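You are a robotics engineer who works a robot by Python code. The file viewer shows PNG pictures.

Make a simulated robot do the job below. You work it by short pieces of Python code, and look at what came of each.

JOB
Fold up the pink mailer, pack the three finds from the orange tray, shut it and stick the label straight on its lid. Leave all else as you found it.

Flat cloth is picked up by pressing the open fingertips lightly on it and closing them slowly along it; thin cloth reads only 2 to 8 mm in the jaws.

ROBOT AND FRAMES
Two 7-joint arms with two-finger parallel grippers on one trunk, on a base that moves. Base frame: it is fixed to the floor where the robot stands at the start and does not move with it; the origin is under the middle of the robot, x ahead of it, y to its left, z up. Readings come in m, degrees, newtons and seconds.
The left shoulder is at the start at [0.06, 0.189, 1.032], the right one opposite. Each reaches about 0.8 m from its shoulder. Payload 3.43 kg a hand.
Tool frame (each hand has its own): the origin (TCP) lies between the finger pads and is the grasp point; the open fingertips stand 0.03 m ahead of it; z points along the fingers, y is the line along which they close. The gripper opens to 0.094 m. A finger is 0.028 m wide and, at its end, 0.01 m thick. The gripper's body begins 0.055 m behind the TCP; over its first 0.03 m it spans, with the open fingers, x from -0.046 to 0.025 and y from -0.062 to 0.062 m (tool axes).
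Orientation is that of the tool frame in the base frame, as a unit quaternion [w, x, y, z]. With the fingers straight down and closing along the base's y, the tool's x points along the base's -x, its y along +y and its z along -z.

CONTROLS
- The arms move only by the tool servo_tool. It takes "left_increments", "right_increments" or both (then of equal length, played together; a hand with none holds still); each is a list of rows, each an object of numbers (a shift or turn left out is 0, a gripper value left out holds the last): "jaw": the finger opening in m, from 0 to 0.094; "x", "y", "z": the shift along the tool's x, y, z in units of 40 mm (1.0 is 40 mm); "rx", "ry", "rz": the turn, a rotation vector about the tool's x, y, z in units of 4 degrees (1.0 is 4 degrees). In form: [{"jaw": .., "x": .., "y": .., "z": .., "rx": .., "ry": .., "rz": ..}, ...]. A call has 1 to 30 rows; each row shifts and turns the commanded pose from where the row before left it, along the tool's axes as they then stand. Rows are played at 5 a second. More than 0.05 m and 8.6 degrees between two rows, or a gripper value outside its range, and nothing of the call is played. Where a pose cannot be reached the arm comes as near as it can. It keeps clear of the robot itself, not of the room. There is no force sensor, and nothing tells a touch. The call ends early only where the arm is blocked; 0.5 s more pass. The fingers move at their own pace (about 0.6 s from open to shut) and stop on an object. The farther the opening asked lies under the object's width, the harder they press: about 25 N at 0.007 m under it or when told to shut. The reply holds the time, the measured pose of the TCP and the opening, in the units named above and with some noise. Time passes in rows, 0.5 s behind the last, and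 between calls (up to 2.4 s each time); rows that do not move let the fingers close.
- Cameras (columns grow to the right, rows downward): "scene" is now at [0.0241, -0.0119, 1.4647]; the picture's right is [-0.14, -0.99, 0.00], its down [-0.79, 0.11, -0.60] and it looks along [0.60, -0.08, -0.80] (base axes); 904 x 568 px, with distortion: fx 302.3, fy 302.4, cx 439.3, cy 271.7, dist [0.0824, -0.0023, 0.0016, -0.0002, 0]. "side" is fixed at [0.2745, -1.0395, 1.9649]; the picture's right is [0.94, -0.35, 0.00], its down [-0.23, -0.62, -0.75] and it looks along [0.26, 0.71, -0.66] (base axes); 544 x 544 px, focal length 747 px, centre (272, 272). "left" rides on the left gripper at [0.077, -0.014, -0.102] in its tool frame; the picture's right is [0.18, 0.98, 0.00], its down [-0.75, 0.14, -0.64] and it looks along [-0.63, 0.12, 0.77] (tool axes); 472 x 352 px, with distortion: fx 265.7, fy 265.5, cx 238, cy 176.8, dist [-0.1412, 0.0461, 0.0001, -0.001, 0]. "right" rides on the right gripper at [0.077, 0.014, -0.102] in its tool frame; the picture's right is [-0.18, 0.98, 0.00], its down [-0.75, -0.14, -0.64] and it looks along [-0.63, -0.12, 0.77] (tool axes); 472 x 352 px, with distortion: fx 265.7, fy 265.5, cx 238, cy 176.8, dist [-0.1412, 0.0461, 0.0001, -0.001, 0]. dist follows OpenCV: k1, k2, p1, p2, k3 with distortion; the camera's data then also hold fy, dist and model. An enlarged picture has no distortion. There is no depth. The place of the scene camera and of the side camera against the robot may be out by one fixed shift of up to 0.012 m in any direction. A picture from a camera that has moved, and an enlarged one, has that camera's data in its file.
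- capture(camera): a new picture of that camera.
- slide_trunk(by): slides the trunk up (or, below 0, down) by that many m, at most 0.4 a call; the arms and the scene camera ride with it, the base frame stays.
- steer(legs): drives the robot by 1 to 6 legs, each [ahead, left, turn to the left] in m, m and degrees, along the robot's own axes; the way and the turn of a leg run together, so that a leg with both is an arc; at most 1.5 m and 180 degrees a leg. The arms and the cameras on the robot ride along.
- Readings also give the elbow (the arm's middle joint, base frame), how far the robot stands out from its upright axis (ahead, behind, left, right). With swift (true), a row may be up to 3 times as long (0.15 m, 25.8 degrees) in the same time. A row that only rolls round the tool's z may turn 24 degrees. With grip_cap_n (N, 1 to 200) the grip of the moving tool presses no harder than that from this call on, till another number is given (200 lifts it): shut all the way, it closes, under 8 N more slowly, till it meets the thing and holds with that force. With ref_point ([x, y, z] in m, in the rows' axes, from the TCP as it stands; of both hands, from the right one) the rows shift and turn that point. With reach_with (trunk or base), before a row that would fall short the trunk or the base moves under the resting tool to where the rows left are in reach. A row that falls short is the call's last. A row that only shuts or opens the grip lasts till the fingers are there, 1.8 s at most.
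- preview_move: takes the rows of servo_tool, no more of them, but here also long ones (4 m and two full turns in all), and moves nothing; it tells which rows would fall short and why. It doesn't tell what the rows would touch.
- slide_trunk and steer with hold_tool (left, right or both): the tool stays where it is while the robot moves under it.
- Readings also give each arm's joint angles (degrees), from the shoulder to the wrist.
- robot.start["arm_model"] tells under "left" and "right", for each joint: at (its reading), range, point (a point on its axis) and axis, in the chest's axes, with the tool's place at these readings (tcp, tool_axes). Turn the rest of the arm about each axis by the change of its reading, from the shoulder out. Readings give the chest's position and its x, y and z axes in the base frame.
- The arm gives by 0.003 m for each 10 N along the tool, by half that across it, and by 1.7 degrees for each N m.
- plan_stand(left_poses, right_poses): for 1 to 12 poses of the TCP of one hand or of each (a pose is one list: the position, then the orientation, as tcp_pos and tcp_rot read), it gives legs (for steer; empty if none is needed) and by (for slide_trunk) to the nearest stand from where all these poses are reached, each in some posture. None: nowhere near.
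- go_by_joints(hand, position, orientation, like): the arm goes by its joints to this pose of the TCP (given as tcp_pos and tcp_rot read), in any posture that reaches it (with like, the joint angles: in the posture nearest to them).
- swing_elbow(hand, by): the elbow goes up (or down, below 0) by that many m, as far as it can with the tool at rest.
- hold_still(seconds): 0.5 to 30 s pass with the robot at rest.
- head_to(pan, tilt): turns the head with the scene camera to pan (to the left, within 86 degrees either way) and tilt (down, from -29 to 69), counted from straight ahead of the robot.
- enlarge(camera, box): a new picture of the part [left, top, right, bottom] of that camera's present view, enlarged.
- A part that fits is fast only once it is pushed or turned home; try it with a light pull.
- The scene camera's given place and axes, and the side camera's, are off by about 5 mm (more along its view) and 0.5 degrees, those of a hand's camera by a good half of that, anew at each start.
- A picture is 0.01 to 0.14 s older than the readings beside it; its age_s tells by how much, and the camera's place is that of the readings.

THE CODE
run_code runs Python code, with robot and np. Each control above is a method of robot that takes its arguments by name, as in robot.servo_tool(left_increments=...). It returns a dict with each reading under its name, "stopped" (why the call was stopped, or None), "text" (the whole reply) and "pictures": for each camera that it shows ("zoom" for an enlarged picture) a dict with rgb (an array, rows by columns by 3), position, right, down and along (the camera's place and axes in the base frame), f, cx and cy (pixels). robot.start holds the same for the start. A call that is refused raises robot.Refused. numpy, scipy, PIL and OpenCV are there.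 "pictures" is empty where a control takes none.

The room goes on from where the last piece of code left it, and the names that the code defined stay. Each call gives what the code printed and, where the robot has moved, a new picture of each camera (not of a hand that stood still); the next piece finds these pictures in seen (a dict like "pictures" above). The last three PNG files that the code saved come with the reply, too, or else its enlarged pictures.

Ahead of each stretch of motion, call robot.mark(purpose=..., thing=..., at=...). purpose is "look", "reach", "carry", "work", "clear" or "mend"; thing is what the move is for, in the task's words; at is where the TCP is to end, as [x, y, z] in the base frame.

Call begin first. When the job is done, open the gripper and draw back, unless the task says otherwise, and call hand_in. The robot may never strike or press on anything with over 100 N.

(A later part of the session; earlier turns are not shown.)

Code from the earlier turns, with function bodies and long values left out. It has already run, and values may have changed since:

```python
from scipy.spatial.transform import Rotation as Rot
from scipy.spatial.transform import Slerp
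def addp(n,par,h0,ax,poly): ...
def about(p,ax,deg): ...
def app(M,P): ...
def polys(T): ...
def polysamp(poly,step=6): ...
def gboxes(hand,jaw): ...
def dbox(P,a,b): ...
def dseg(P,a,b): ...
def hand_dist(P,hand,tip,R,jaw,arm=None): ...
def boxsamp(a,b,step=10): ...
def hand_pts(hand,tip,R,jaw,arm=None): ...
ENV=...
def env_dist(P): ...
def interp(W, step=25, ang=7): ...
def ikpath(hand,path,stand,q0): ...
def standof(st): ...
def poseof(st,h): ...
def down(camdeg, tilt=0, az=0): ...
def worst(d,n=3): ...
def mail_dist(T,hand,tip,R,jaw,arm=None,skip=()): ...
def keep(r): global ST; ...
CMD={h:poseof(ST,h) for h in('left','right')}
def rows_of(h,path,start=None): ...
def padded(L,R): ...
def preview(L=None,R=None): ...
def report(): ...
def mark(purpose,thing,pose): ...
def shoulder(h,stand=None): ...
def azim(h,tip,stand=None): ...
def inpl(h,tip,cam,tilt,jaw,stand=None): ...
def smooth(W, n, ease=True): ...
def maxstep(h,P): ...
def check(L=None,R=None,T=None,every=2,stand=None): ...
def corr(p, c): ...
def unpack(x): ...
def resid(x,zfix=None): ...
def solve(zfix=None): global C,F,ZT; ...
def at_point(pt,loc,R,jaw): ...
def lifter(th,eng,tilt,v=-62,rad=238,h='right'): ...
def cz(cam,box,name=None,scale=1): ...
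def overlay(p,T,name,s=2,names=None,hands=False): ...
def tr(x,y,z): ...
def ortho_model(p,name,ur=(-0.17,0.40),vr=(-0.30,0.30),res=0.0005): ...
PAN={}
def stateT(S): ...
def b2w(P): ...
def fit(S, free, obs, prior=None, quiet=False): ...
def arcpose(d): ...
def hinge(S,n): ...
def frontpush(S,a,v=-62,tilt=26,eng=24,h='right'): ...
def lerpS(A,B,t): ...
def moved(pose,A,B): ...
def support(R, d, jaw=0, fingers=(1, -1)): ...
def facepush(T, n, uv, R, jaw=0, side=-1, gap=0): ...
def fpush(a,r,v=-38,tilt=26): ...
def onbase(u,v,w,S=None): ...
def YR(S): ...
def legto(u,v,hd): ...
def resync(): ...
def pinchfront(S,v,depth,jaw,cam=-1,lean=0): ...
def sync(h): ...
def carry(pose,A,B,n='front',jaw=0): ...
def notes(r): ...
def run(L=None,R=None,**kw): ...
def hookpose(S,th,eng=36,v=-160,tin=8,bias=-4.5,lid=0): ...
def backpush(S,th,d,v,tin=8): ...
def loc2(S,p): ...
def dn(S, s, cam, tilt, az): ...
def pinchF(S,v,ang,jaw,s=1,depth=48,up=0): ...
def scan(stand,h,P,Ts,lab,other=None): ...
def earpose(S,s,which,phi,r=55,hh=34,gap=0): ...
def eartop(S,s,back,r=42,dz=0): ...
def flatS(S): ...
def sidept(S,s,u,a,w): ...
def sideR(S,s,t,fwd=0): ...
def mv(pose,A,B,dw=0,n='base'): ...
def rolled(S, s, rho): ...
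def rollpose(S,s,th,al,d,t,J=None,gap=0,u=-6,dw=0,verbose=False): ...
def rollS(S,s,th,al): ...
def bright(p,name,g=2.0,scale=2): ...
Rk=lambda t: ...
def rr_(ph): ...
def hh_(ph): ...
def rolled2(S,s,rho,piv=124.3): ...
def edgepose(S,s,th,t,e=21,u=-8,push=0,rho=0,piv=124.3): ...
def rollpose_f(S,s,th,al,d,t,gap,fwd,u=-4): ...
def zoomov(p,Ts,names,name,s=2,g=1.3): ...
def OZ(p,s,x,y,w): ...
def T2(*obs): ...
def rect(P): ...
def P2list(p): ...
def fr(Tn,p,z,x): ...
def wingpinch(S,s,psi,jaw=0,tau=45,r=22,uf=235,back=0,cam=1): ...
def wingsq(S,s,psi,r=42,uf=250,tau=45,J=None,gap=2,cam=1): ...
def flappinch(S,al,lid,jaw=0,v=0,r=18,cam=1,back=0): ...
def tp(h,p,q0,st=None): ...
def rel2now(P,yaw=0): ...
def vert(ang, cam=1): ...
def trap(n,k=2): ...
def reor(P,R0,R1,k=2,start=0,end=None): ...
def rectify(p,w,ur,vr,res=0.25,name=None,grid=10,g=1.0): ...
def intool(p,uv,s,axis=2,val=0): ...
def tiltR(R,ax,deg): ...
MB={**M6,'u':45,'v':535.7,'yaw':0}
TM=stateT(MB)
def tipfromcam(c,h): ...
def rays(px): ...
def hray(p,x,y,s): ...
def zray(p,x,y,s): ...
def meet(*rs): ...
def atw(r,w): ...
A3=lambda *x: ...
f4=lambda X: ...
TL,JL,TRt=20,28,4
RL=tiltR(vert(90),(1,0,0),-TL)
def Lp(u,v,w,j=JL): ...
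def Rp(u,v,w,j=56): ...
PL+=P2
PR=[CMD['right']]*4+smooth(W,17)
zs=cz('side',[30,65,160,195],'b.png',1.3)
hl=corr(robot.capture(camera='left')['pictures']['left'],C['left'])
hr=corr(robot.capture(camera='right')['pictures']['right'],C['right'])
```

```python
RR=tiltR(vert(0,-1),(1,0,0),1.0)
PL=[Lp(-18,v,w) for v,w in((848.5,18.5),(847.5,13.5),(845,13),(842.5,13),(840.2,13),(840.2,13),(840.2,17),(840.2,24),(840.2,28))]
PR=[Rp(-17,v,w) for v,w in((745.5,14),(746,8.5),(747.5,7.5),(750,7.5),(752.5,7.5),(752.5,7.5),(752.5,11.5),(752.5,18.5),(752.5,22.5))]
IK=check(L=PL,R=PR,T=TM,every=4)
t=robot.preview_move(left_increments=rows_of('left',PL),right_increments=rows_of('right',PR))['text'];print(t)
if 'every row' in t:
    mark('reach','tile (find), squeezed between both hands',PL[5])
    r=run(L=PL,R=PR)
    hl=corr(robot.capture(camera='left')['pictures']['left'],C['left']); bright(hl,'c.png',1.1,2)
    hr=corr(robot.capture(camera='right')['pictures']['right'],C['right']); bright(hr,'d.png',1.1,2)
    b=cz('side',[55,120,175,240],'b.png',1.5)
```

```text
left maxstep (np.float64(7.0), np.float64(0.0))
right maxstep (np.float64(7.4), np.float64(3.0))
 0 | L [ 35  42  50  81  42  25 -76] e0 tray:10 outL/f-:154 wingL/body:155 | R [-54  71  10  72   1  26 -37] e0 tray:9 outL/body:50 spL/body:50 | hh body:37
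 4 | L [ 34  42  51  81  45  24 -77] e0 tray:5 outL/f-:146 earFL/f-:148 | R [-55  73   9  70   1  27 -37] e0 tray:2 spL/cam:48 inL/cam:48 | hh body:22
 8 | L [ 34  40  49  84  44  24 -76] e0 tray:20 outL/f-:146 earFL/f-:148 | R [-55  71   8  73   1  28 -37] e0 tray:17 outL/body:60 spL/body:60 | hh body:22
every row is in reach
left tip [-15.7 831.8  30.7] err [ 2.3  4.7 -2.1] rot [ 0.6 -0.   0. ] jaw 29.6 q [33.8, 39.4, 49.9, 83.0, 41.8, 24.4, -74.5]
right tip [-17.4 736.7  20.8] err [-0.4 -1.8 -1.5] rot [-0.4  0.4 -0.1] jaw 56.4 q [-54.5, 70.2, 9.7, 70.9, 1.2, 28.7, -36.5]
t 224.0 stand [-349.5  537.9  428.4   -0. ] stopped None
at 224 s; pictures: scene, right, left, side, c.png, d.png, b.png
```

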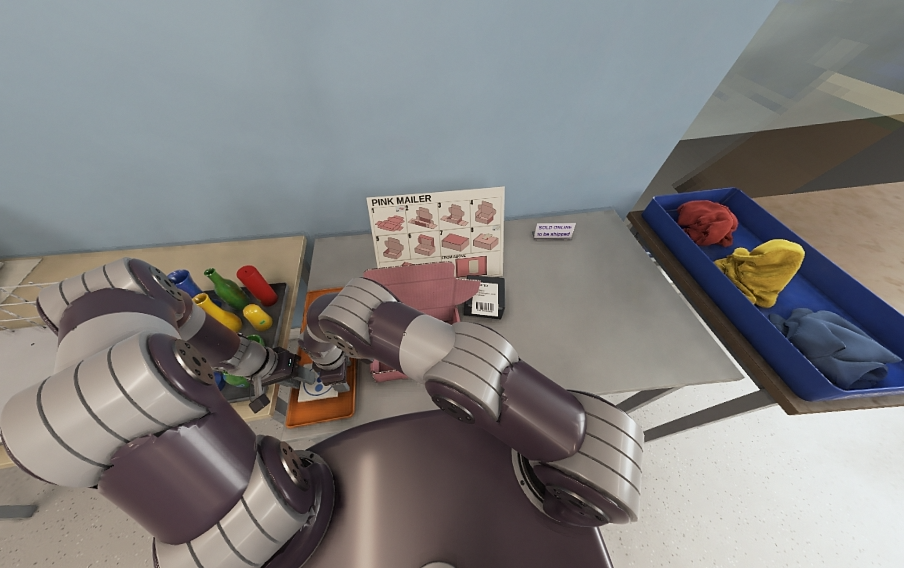

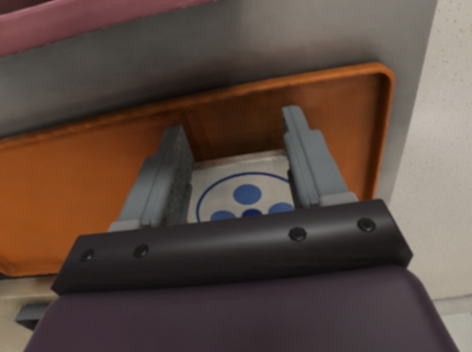

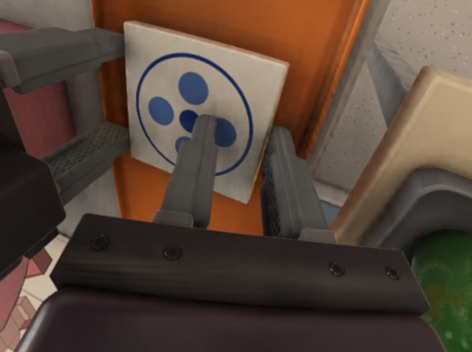

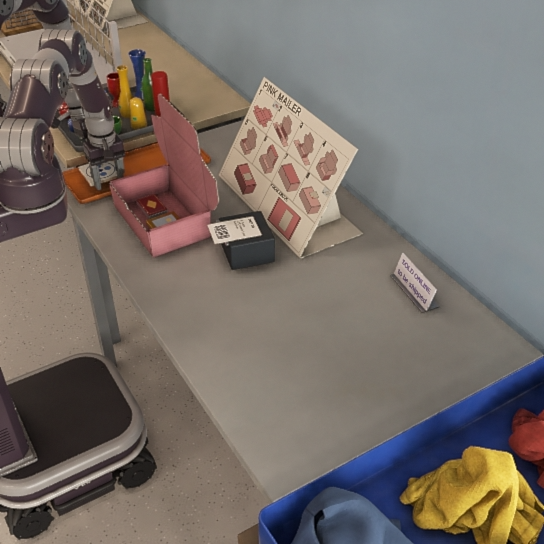

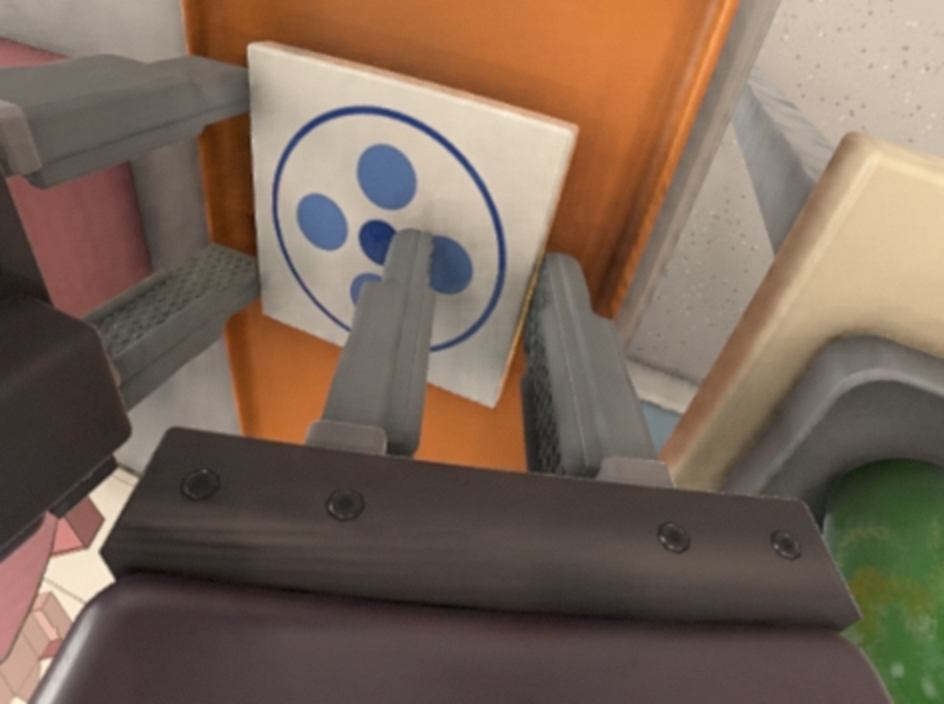

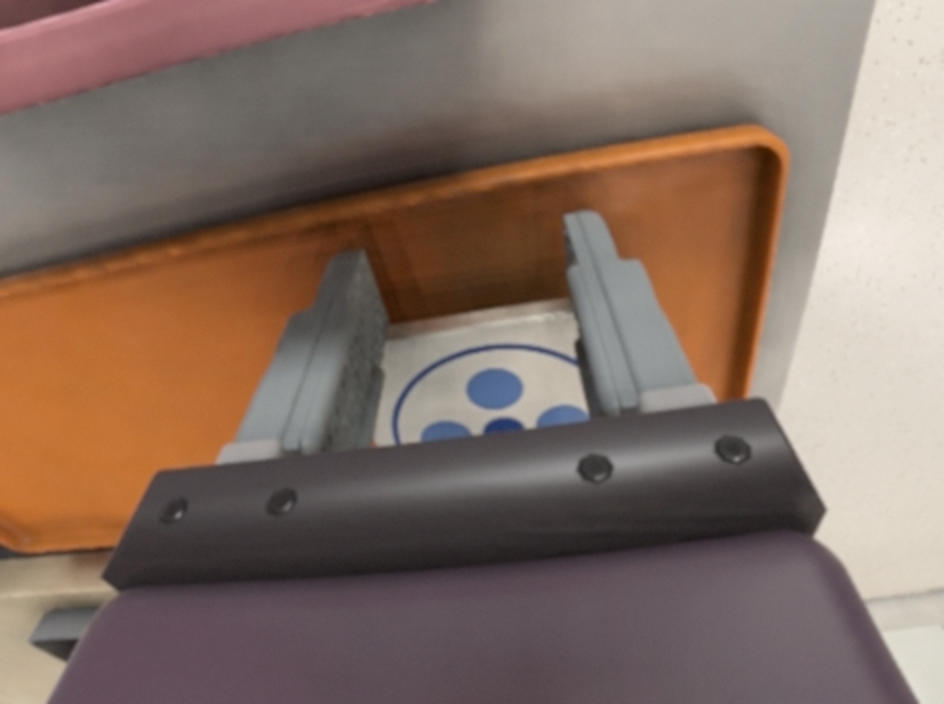

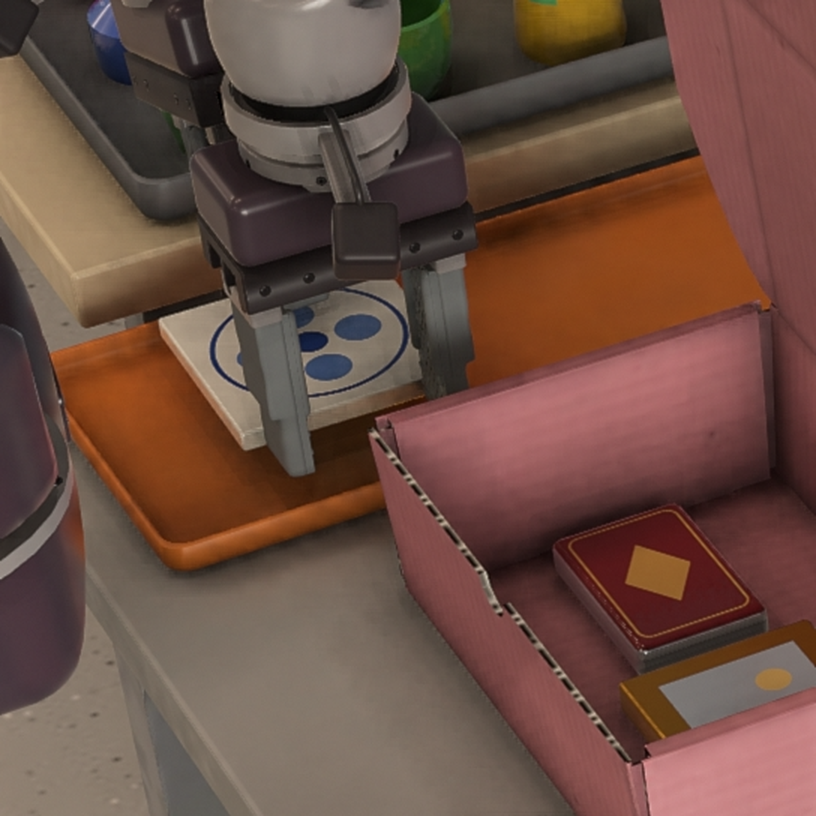

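```python
I3=np.eye(3)
W=[(A3(0,0,0),I3,0),(A3(1,-6,40),I3,0),(A3(8,-45,76),I3,0),(A3(30,-135,82),I3,0),(A3(54,-225,76),I3,0),(A3(60,-260,42),I3,0),(A3(60,-263,0),I3,0)]
Dp=[p[0] for p in smooth(W,27)]
sq=[min(1,(i+1)/3) for i in range(27)]
PL=[Lp(-18+d[0],840.2-s+d[1],28+d[2]) for d,s in zip(Dp,sq)]
PR=[Rp(-17+d[0],752.5+s+d[1],22.5+d[2]) for d,s in zip(Dp,sq)]
IK=check(L=PL,R=PR,T=TM,every=2)
t=robot.preview_move(left_increments=rows_of('left',PL),right_increments=rows_of('right',PR))['text'];print(t)
print([tuple(int(x) for x in d.round(0)) for d in Dp])
```

```text
left maxstep (np.float64(22.8), np.float64(0.0))
right maxstep (np.float64(22.8), np.float64(0.0))
 0 | L [ 33  38  50  84  43  25 -75] e0 tray:26 outL/f-:145 earFL/f-:147 | R [-55  69  10  72   1  28 -36] e0 tray:23 outL/body:63 spL/body:63 | hh body:21
 2 | L [ 33  36  49  87  42  25 -74] e0 wares:35 outL/f-:143 spL/f-:144 | R [-55  67   9  74   1  29 -37] e0 tray:37 outL/F-:65 spL/F-:65 | hh body:20
 4 | L [ 33  33  48  90  41  26 -73] e0 wares:44 spL/f-:140 outL/f-:140 | R [-54  64   9  77   1  29 -37] e0 tray:53 outL/f-:61 spL/f-:61 | hh body:20
 6 | L [ 31  29  47  94  42  26 -71] e0 wares:62 outL/f-:130 spL/f-:130 | R [-53  60   9  81   1  29 -38] e0 tray:74 outL/f-:50 spL/f-:50 | hh body:20
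 8 | L [ 26  25  46  98  45  26 -69] e0 wares:94 outL/f-:107 spL/f-:107 | R [-51  55  10  88   2  27 -41] e0 tray:93 outL/f-:29 spL/f-:29 | hh body:20
10 | L [ 19  24  47 100  50  25 -68] e0 tray:99 outL/f-:77 spL/f-:77 | R [-47  51  12  93   2  23 -45] e0 table:102 spL/f+:23 inL/f+:23 | hh body:20
12 | L [ 11  23  47 100  56  24 -65] e0 tray:101 outL/f-:49 spL/f-:49 | R [-41  48  14  98   2  20 -51] e0 table:104 front/f+:27 spL/f+:33 | hh body:20
14 | L [  2  24  47  98  61  23 -61] e0 tray:104 outL/f+:33 spL/f+:33 | R [-35  46  15 102   3  17 -58] e0 table:103 front/f+:33 flap/body:46 | hh body:20
16 | L [ -5  27  45  97  64  22 -56] e0 table:103 spL/f+:26 inL/f+:26 | R [-29  45  17 104   4  14 -65] e0 table:100 flap/body:35 lid/body:35 | hh body:20
18 | L [-10  30  44  94  66  22 -54] e0 table:95 flap/bbox:39 lid/bbox:39 | R [-24  45  18 105   4  12 -70] e0 table:92 lid/body:29 flap/body:29 | hh body:20
20 | L [-13  34  45  89  70  21 -54] e0 table:71 flap/wrist:30 lid/bbox:36 | R [-21  48  19 103   6   9 -75] e0 table:69 lid/body:26 flap/wrist:28 | hh body:20
22 | L [-14  36  48  85  72  20 -57] e0 table:53 flap/wrist:30 lid/bbox:36 | R [-20  51  20 101   7   8 -77] e0 table:50 lid/body:26 flap/wrist:29 | hh body:20
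24 | L [-14  38  50  82  74  20 -58] e0 table:37 spL/body:29 inL/body:29 | R [-20  53  21  99   9   7 -78] e0 table:35 lid/body:27 flap/wrist:29 | hh body:20
26 | L [-14  40  51  79  75  20 -60] e0 table:25 spL/body:17 inL/body:17 | R [-20  55  22  97  10   6 -79] e0 table:22 base/f+:21 lid/body:27 | hh body:20
every row is in reach
[(0, 0, 6), (0, -1, 13), (0, -2, 20), (0, -3, 28), (1, -5, 36), (1, -9, 46), (3, -17, 57), (5, -29, 69), (8, -44, 76), (11, -61, 78), (16, -80, 80), (21, -101, 81), (27, -123, 82), (33, -145, 82), (39, -167, 81), (45, -188, 80), (50, -207, 78), (54, -224, 76), (57, -238, 70), (59, -251, 58), (60, -259, 47), (60, -261, 37), (60, -262, 28), (60, -262, 20), (60, -263, 13), (60, -263, 6), (60, -263, 0)]
at 224 s; pictures: scene, side
```

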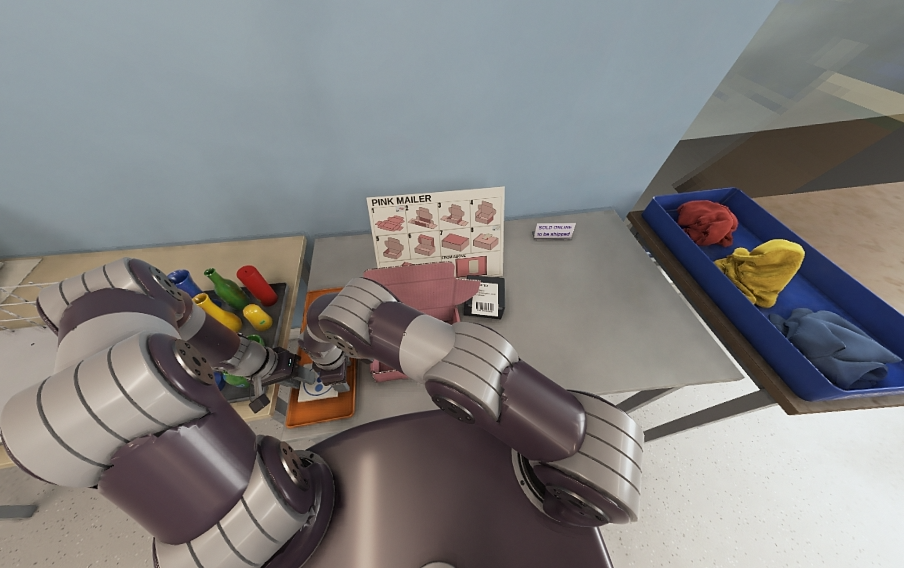

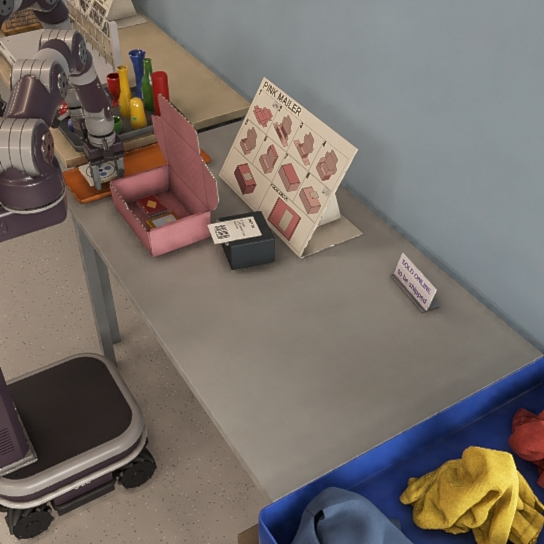

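```python
for d in(6,12,18,24,32,45):
    A_=[Lp(-18,840.2-d*k/3,28) for k in(1,2,3)]
    t=robot.preview_move(left_increments=rows_of('left',A_))['text'];print(d,t[:300])
```

```text
6 every row is in reach
12 every row is in reach
18 every row is in reach
24 every row is in reach
32 every row is in reach
45 every row is in reach
at 224 s; pictures: scene, side
```

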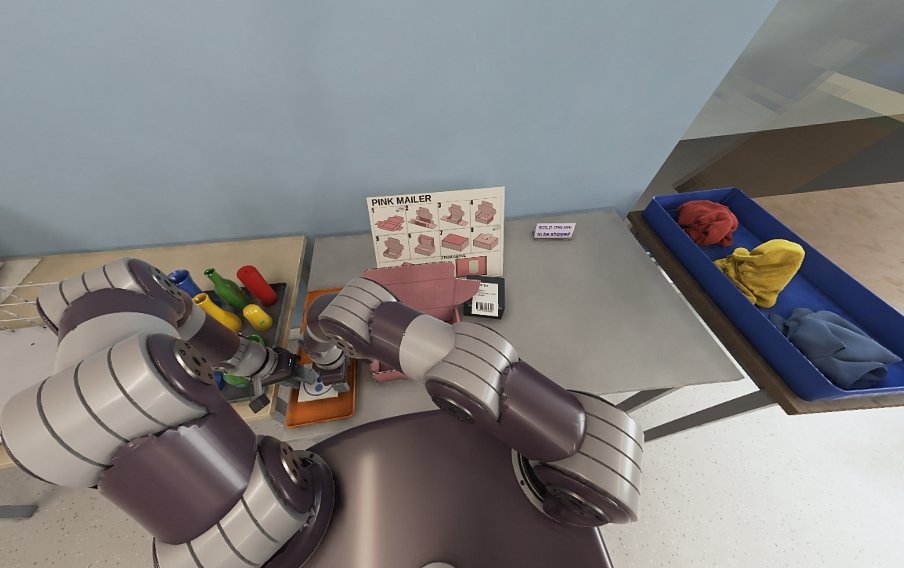

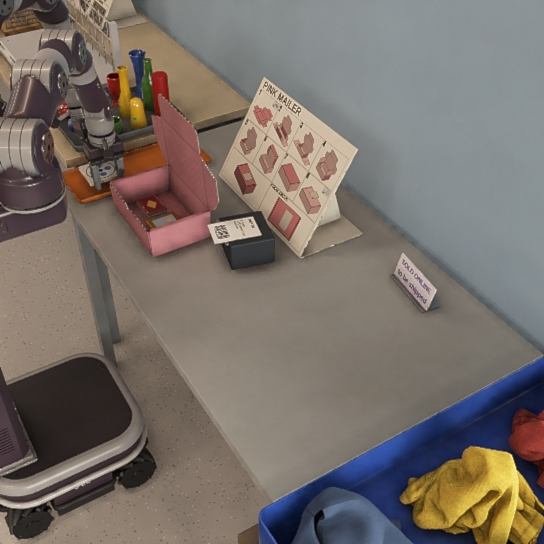

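```python
for d in(70,100,140):
    A_=[Lp(-18,840.2-d*k/4,28) for k in(1,2,3,4)]
    t=robot.preview_move(left_increments=rows_of('left',A_))['text'];print(d,t[:300])
Dp=[p[0] for p in smooth(W,30)]
sq=[min(1,(i+1)/3)*1.3 for i in range(30)]
PL=[Lp(-18+d[0],840.2-s+d[1],28+d[2]) for d,s in zip(Dp,sq)]
PR=[Rp(-17+d[0],752.5+s+d[1],22.5+d[2]) for d,s in zip(Dp,sq)]
mark('carry','tile (find) into the mailer',PL[-1])
r=run(L=PL,R=PR)
hl=corr(robot.capture(camera='left')['pictures']['left'],C['left']); bright(hl,'c.png',1.1,2)
hr=corr(robot.capture(camera='right')['pictures']['right'],C['right']); bright(hr,'d.png',1.1,2)
a=cz('scene',[340,280,500,400],'a.png',1.3)
```

```text
70 every row is in reach
100 left hand would fall short: row 4 (row 4: the arm would meet the other arm; short by 0.021 m and 0.0 degrees; the last pose is in reach with the trunk moved by -0.4 m; with reach_with the robot looks for a place from which the rows are in reach)
140 left hand would fall short: row 3, 4 (row 3: the arm would meet the other arm; short by 0.027 m and 0.0 degrees; the last pose is in reach with the trunk moved by -0.4 m; with reach_with the robot looks for a place from which the rows are in reach)
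left tip [ 42.7 568.4  33.3] err [0.7 5.7 0.5] rot [ 0.7  0.3 -0.1] jaw 30.0 q [-13.2, 37.8, 54.7, 75.8, 69.5, 20.1, -54.4]
right tip [ 42.4 473.4  22.3] err [-0.6 -3.4  0. ] rot [-0.1  0.3 -0.2] jaw 56.5 q [-20.3, 52.8, 25.6, 94.6, 6.9, 6.9, -76.2]
t 230.5 stand [-350.6  535.2  428.1   -0. ] stopped None
at 230 s; pictures: scene, right, left, side, c.png, d.png, a.png
```

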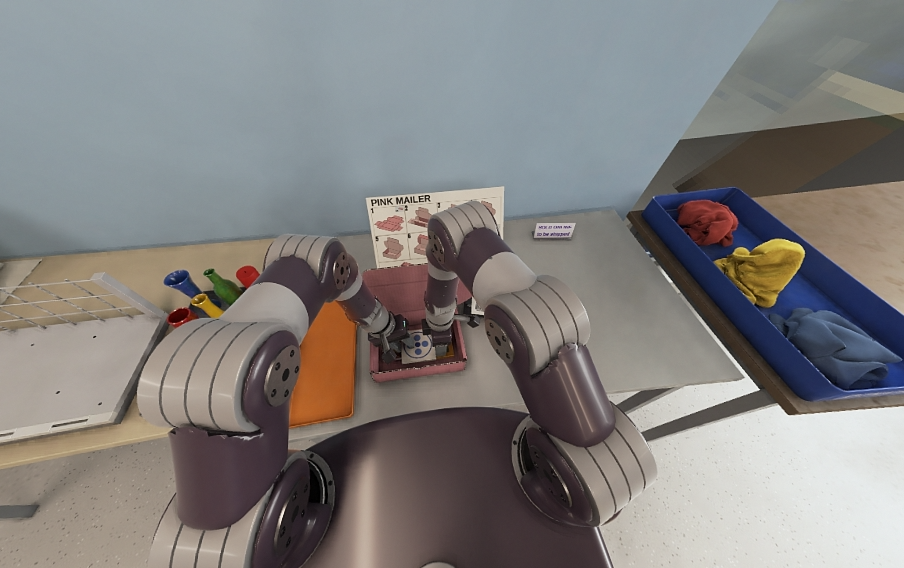

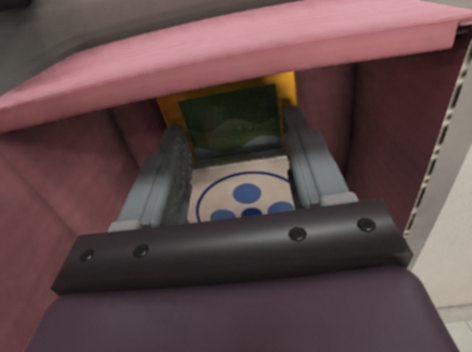

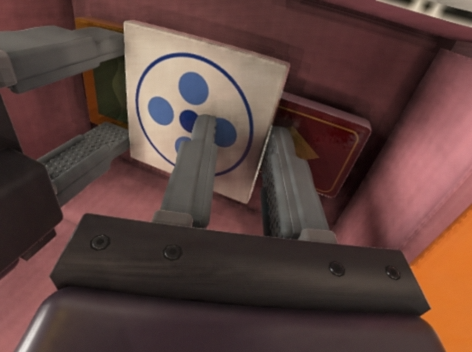

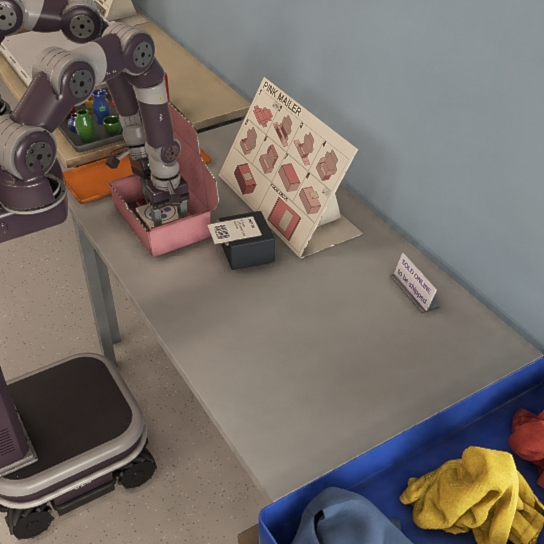

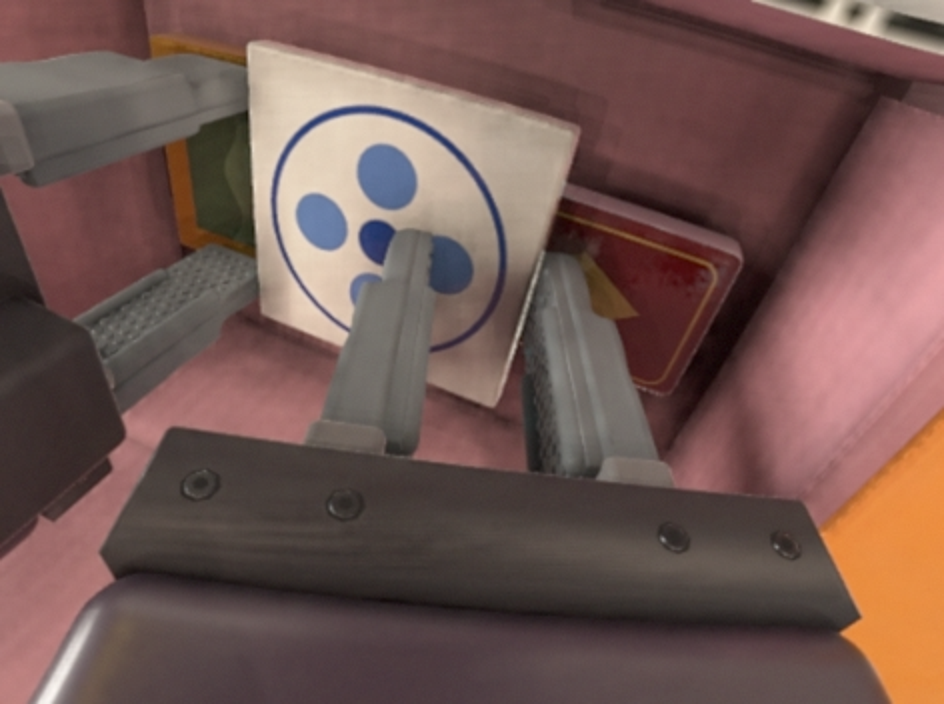

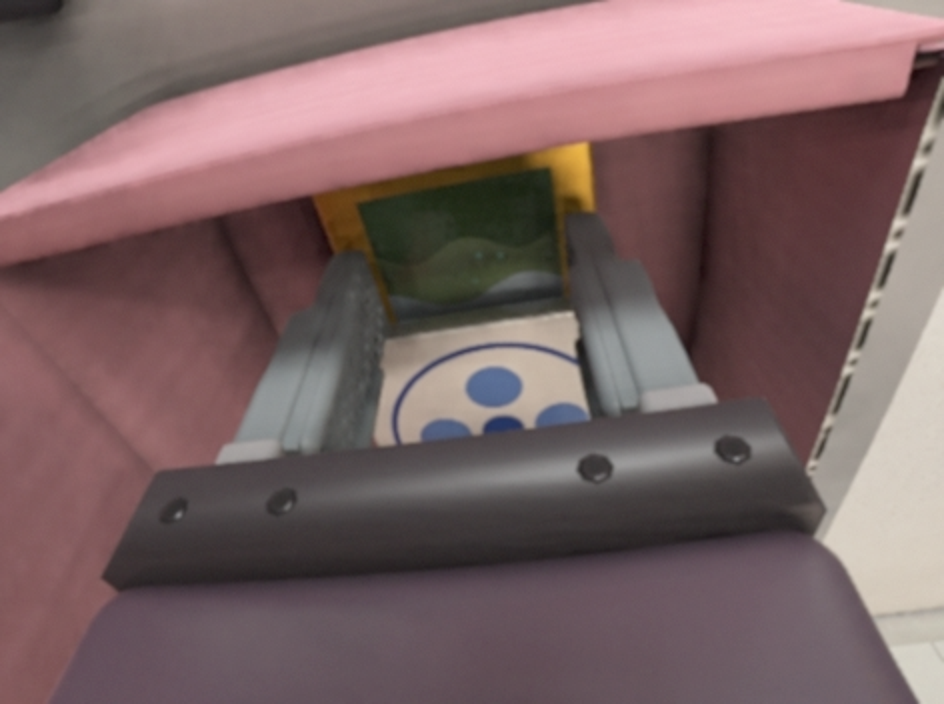

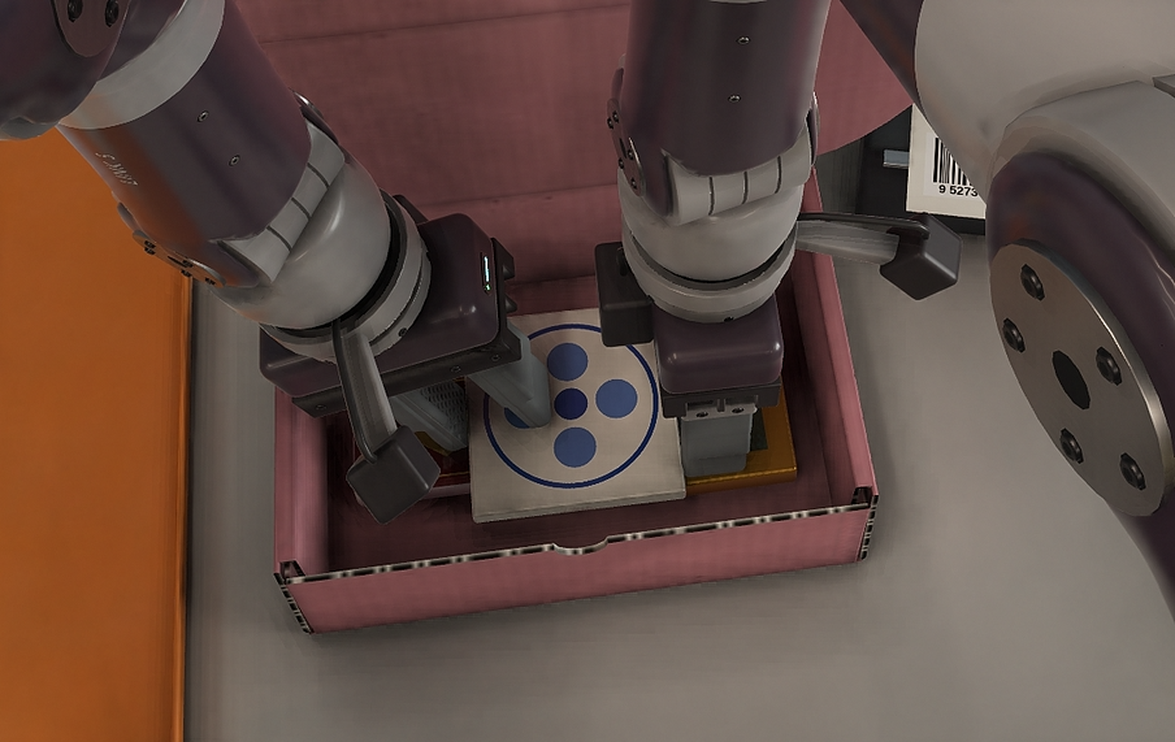

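```python
print(PAN['wingL']['poly'].round(0).tolist(),PAN['flap']['poly'].round(0).tolist(),PAN['lid']['poly'].round(0).tolist())
print({k:(PAN[k]['h0'],PAN[k]['ax']) for k in('wingL','wingR','flap','lid','back')})
SBn=standof(ST)[:3]
for tau in(40,45,50,55):
  for h,s in(('left',1),('right',-1)):
    for br,q0 in(('pos',[10,30,45,90,80,30,-100] if s>0 else [10,30,45,90,80,30,-100]),('neg',[10,30,45,90,-80,-40,60])):
        path=[wingpinch(MB,s,ps,0,tau,cam=-1) for ps in [0]*5+list(range(0,100,10))]
        res=ikpath(h,path,tuple(SBn)+(0,),np.array(q0,float))
        print(tau,h,br,[ (res[i][0].round(0).astype(int).tolist(),round(res[i][1])) for i in(5,9,14)])
```

```text
[[159.0, 112.0], [162.0, 127.0], [170.0, 142.0], [185.0, 157.0], [205.0, 170.0], [224.0, 180.0], [280.0, 180.0], [304.0, 112.0]] [[311.0, -107.0], [365.0, -107.0], [376.0, -102.0], [381.0, -91.0], [381.0, 91.0], [376.0, 102.0], [365.0, 107.0], [311.0, 107.0]] [[156.0, -112.0], [311.0, -112.0], [311.0, 112.0], [156.0, 112.0]]
{'wingL': (array([  0., 112.,   0.]), array([1., 0., 0.])), 'wingR': (array([   0., -112.,    0.]), array([-1.,  0.,  0.])), 'flap': (array([311.,   0.,   0.]), array([ 0., -1.,  0.])), 'lid': (array([156.5,   0. ,   0. ]), array([ 0., -1.,  0.])), 'back': (array([79.5,  0. ,  0. ]), array([ 0., -1.,  0.]))}
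40 left pos [([13, 36, 43, 70, 52, 53, -144], 0), ([11, 1, 84, 71, 90, 34, -143], 0), ([-4, -14, 94, 81, 163, 22, -167], 55)]
40 left neg [([13, 43, 29, 81, -126, -51, 32], 0), ([11, 22, 49, 98, -71, -36, 14], 0), ([-18, 11, 62, 102, 20, -37, -3], 0)]
40 right pos [([13, 36, 44, 70, 52, 53, -144], 0), ([10, 1, 84, 71, 90, 34, -143], 0), ([-7, -13, 94, 74, 153, 11, -149], 52)]
40 right neg [([13, 43, 29, 81, -126, -51, 32], 0), ([10, 22, 49, 98, -71, -36, 14], 0), ([-18, 11, 62, 102, 20, -37, -3], 0)]
45 left pos [([15, 58, 3, 96, 58, 54, -154], 0), ([13, 11, 72, 82, 102, 40, -160], 0), ([-2, -12, 93, 84, 161, 32, -168], 61)]
45 left neg [([15, 44, 31, 77, -124, -56, 30], 0), ([13, 23, 52, 96, -70, -42, 10], 0), ([-19, 13, 63, 103, 19, -46, 0], 0)]
45 right pos [([15, 58, 3, 96, 58, 54, -154], 0), ([13, 11, 72, 81, 102, 40, -160], 0), ([-2, -12, 93, 84, 161, 31, -168], 61)]
45 right neg [([15, 44, 31, 77, -124, -56, 30], 0), ([13, 23, 52, 96, -70, -42, 10], 0), ([-19, 13, 63, 103, 19, -46, 0], 0)]
50 left pos [([16, 67, -14, 108, 63, 54, -161], 18), ([15, 9, 79, 76, 102, 46, -161], 0), ([0, -9, 93, 85, 161, 41, -170], 65)]
50 left neg [([17, 47, 33, 74, -123, -61, 28], 0), ([15, 25, 54, 95, -70, -48, 6], 0), ([-20, 15, 65, 103, 19, -54, 1], 0)]
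50 right pos [([16, 67, -13, 108, 63, 54, -161], 18), ([15, 9, 79, 75, 102, 46, -161], 0), ([0, -9, 93, 85, 162, 41, -170], 65)]
50 right neg [([17, 47, 33, 74, -123, -61, 28], 0), ([15, 25, 54, 95, -69, -48, 6], 0), ([-20, 15, 65, 103, 19, -54, 1], 0)]
55 left pos [([15, 70, -20, 120, 71, 47, -170], 63), ([19, 66, -17, 129, 103, 54, -171], 40), ([1, -3, 91, 87, 161, 51, -171], 68)]
55 left neg [([18, 49, 34, 70, -122, -66, 26], 0), ([18, 27, 56, 93, -70, -54, 4], 0), ([-21, 18, 67, 102, 20, -63, 3], 0)]
55 right pos [([15, 70, -20, 120, 71, 47, -170], 64), ([18, 67, -20, 131, 103, 54, -170], 40), ([1, -1, 88, 89, 161, 52, -170], 69)]
55 right neg [([18, 49, 34, 70, -121, -66, 26], 0), ([18, 27, 56, 93, -70, -54, 4], 0), ([-21, 18, 67, 102, 20, -63, 3], 0)]
at 230 s; pictures: none, as the robot has not moved
```

```python
def Rdir(h,tilt,az,roll):
    # vertical tool with closing line 'roll', then tilted by 'tilt' toward azimuth az (deg from +u)
    a=np.radians(az); ax=np.array([np.sin(a),-np.cos(a),0])
    return tiltR(vert(roll,1 if h=='left' else -1),ax,tilt)
def wtime(W,ns):
    # waypoints with a given number of rows between them, smooth through all
    from scipy.interpolate import PchipInterpolator
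    from scipy.spatial.transform import RotationSpline
    t=np.r_[0,np.cumsum(ns)];P=PchipInterpolator(t,np.array([w[0] for w in W],float));S=Slerp(t,Rot.from_matrix([w[1] for w in W]))
    return [(P(i),S(i).as_matrix(),float(np.interp(i,t,[w[2] for w in W]))) for i in range(1,int(t[-1])+1)]
print(np.abs(Rdir('left',55,-90,0)-wingpinch({**MB,'back':90,'lid':0},1,0,0,55,cam=-1)[1]).max())
TAU=52
cL,cR=CMD['left'],CMD['right']
relL=[(cL[0]+[0,2,-1.5],RL,JL),(cL[0]+[0,10,-1],RL,JL)]
relR=[(cR[0]+[0,-2,-2],RR,56),(cR[0]+[0,-9,-1],RR,56)]
preL=wingpinch(MB,1,0,40,TAU,back=80,cam=-1);preR=wingpinch(MB,-1,0,40,TAU,back=80,cam=-1)
inL=wingpinch(MB,1,0,30,TAU,cam=-1);inR=wingpinch(MB,-1,0,30,TAU,cam=-1)
WL=[relL[-1],(A3(40,598,85),Rdir('left',10,-50,80),30),(A3(42,655,135),Rdir('left',24,-22,55),34),(A3(62,725,175),Rdir('left',42,-42,25),38),(A3(105,742,205),Rdir('left',49,-76,6),40),preL,inL]
WR=[relR[-1],(A3(40,460,85),Rdir('right',8,20,0),52),(A3(42,412,135),Rdir('right',24,20,0),48),(A3(62,346,175),Rdir('right',42,42,0),44),(A3(105,329,205),Rdir('right',49,76,0),40),preR,inR]
ns=[3,4,5,4,2,4]
PL=relL+wtime(WL,ns);PR=relR+wtime(WR,ns)
IK=check(L=PL,R=PR,T=TM,every=1)
t=robot.preview_move(left_increments=rows_of('left',PL),right_increments=rows_of('right',PR))['text'];print(t)
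```

```text
2.7220320137770754e-16
left maxstep (np.float64(29.1), np.float64(7.6))
right maxstep (np.float64(29.0), np.float64(6.7))
 0 | L [-13  38  56  75  71  21 -56] e0 table:23 spL/body:15 inL/body:15 | R [-20  53  26  94   8   7 -78] e0 table:20 base/f+:19 lid/body:27 | hh body:24
 1 | L [-12  37  56  75  70  21 -56] e0 table:24 spL/body:14 inL/body:14 | R [-19  53  27  94   9   6 -79] e0 table:21 base/f+:20 lid/body:27 | hh body:38
 2 | L [-14  32  56  80  68  16 -56] e0 table:44 spL/F+:32 inL/F+:32 | R [-19  47  29  98  11   4 -81] e0 table:43 spR/F+:33 inR/F+:33 | hh body:39
 3 | L [-16  28  54  86  65  11 -54] e0 table:63 inL/F+:30 spL/F+:30 | R [-19  39  34 100  14   2 -85] e0 table:63 spR/f+:30 inR/f+:30 | hh body:43
 4 | L [-17  26  51  92  61   6 -53] e0 table:80 spL/f+:27 inL/f+:27 | R [-19  31  42  99  17   1 -88] e0 printer:68 spR/f+:27 inR/f+:27 | hh body:50
 5 | L [-16  14  64  88  62   5 -61] e0 table:95 inL/f+:21 spL/f+:21 | R [-17  14  63  89  19   2 -91] e0 printer:65 spR/f+:23 inR/f+:23 | hh body:71
 6 | L [-14   1  77  84  61   4 -69] e0 table:108 spL/f+:29 inL/f+:29 | R [-15  -2  81  81  23   4 -98] e0 label:62 spR/f+:25 inR/f+:25 | hh body:99
 7 | L [-11 -11  89  80  61   5 -78] e0 table:119 spL/f+:41 outL/f+:41 | R [ -11  -15   93   78   38    5 -116] e0 label:60 outR/f+:33 spR/f+:33 | hh body:132
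 8 | L [  -8  -17   91   84  109    6 -135] e0 table:127 spL/f-:49 inL/f-:49 | R [  -8  -15   93   79   85    5 -166] e13 label:63 spR/f+:42 outR/f+:42 | hh body:164
 9 | L [  -1  -17   89   89  119   13 -156] e0 table:135 wingL/f+:55 outL/f-:55 | R [  -1  -15   93   78   79   12 -166] e23 label:67 wingR/f-:50 outR/f+:53 | hh body:206
10 | L [   6  -17   88   90  112   20 -162] e0 tray:140 wingL/f+:51 spL/f-:65 | R [   6  -15   93   76   74   19 -166] e29 label:73 wingR/f-:47 lid/f-:57 | hh body:251
11 | L [  13  -17   89   89  103   26 -164] e0 tray:143 wingL/f+:46 outL/f-:77 | R [  13  -15   93   74   70   26 -166] e32 label:74 wingR/f-:44 lid/f-:64 | hh f-:292
12 | L [  20  -16   90   85   93   32 -166] e0 wares:132 wingL/f+:41 lid/f+:84 | R [  18  -15   93   71   67   33 -166] e35 label:76 wingR/f-:40 lid/f-:72 | hh f-:319
13 | L [  24  -16   93   79   85   38 -166] e0 wares:115 wingL/f+:37 lid/f+:87 | R [  22  -15   93   69   66   38 -166] e37 label:79 wingR/f-:36 lid/f-:78 | hh f-:338
14 | L [  27   -9   88   73   73   44 -159] e0 wares2:104 wingL/f+:30 lid/f+:88 | R [  25  -13   93   66   64   45 -166] e15 label:85 wingR/f-:28 lid/f-:81 | hh f-:353
15 | L [  28   -1   83   67   64   52 -153] e0 wares2:88 wingL/f+:25 lid/f+:88 | R [  28   -5   90   61   61   52 -164] e0 label:92 wingR/f-:23 lid/f-:83 | hh f-:368
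16 | L [  29   24   46   86   64   54 -161] e0 wares2:76 wingL/f+:25 lid/f+:88 | R [  28   22   50   83   62   54 -170] e0 label:99 wingR/f-:24 lid/f-:86 | hh f-:380
17 | L [  28   58  -14  118   63   54 -166] e13 wares2:69 wingL/f+:25 lid/f+:88 | R [  27   56  -10  115   63   54 -171] e12 label:104 wingR/f-:25 lid/f-:87 | hh f-:387
18 | L [  25   59  -14  115   60   54 -164] e34 wares2:69 wingL/f+:25 lid/f+:85 | R [  25   58  -10  113   60   54 -167] e34 easel:106 wingR/f-:25 lid/f-:84 | hh f-:385
19 | L [  23   60  -14  114   58   54 -162] e53 wares2:74 wingL/f+:25 lid/f+:79 | R [  23   59  -10  112   58   54 -163] e54 easel:92 wingR/f-:25 lid/f+:79 | hh f+:377
20 | L [  22   61  -14  114   59   54 -162] e50 wares2:83 wingL/f-:19 lid/f-:70 | R [  22   59  -10  112   59   54 -163] e50 easel:91 wingR/f+:19 lid/f+:69 | hh f+:358
21 | L [  21   62  -14  113   61   54 -162] e43 wares2:88 wingL/f-:17 lid/f-:56 | R [  21   61  -10  111   61   54 -163] e44 easel:91 wingR/f+:17 lid/f+:56 | hh f+:330
22 | L [  19   65  -14  112   62   54 -163] e35 wares:90 wingL/F-:16 lid/f-:38 | R [  19   63  -10  110   63   54 -163] e36 label:79 wingR/F+:16 lid/f+:38 | hh f+:294
23 | L [  16   68  -14  110   65   54 -164] e27 wares:97 wingL/F-:15 lid/f-:20 | R [  16   66  -10  108   65   54 -164] e27 label:63 wingR/F+:15 lid/f+:20 | hh f+:251
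left hand would fall short: row 18, 19, 20 (row 18: joint 6 at its end (1 is at the shoulder); short by 0.006 m and 3.0 degrees; another posture of the arm reaches the last pose; with reach_with the robot looks for a place from which the rows are in reach)
right hand would fall short: row 10, 11, 12, 13, 20 (row 10: joint 2, 7 at its end (1 is at the shoulder); short by 0.018 m and 5.0 degrees; another posture of the arm reaches the last pose; with reach_with the robot looks for a place from which the rows are in reach)
at 230 s; pictures: scene, side
```

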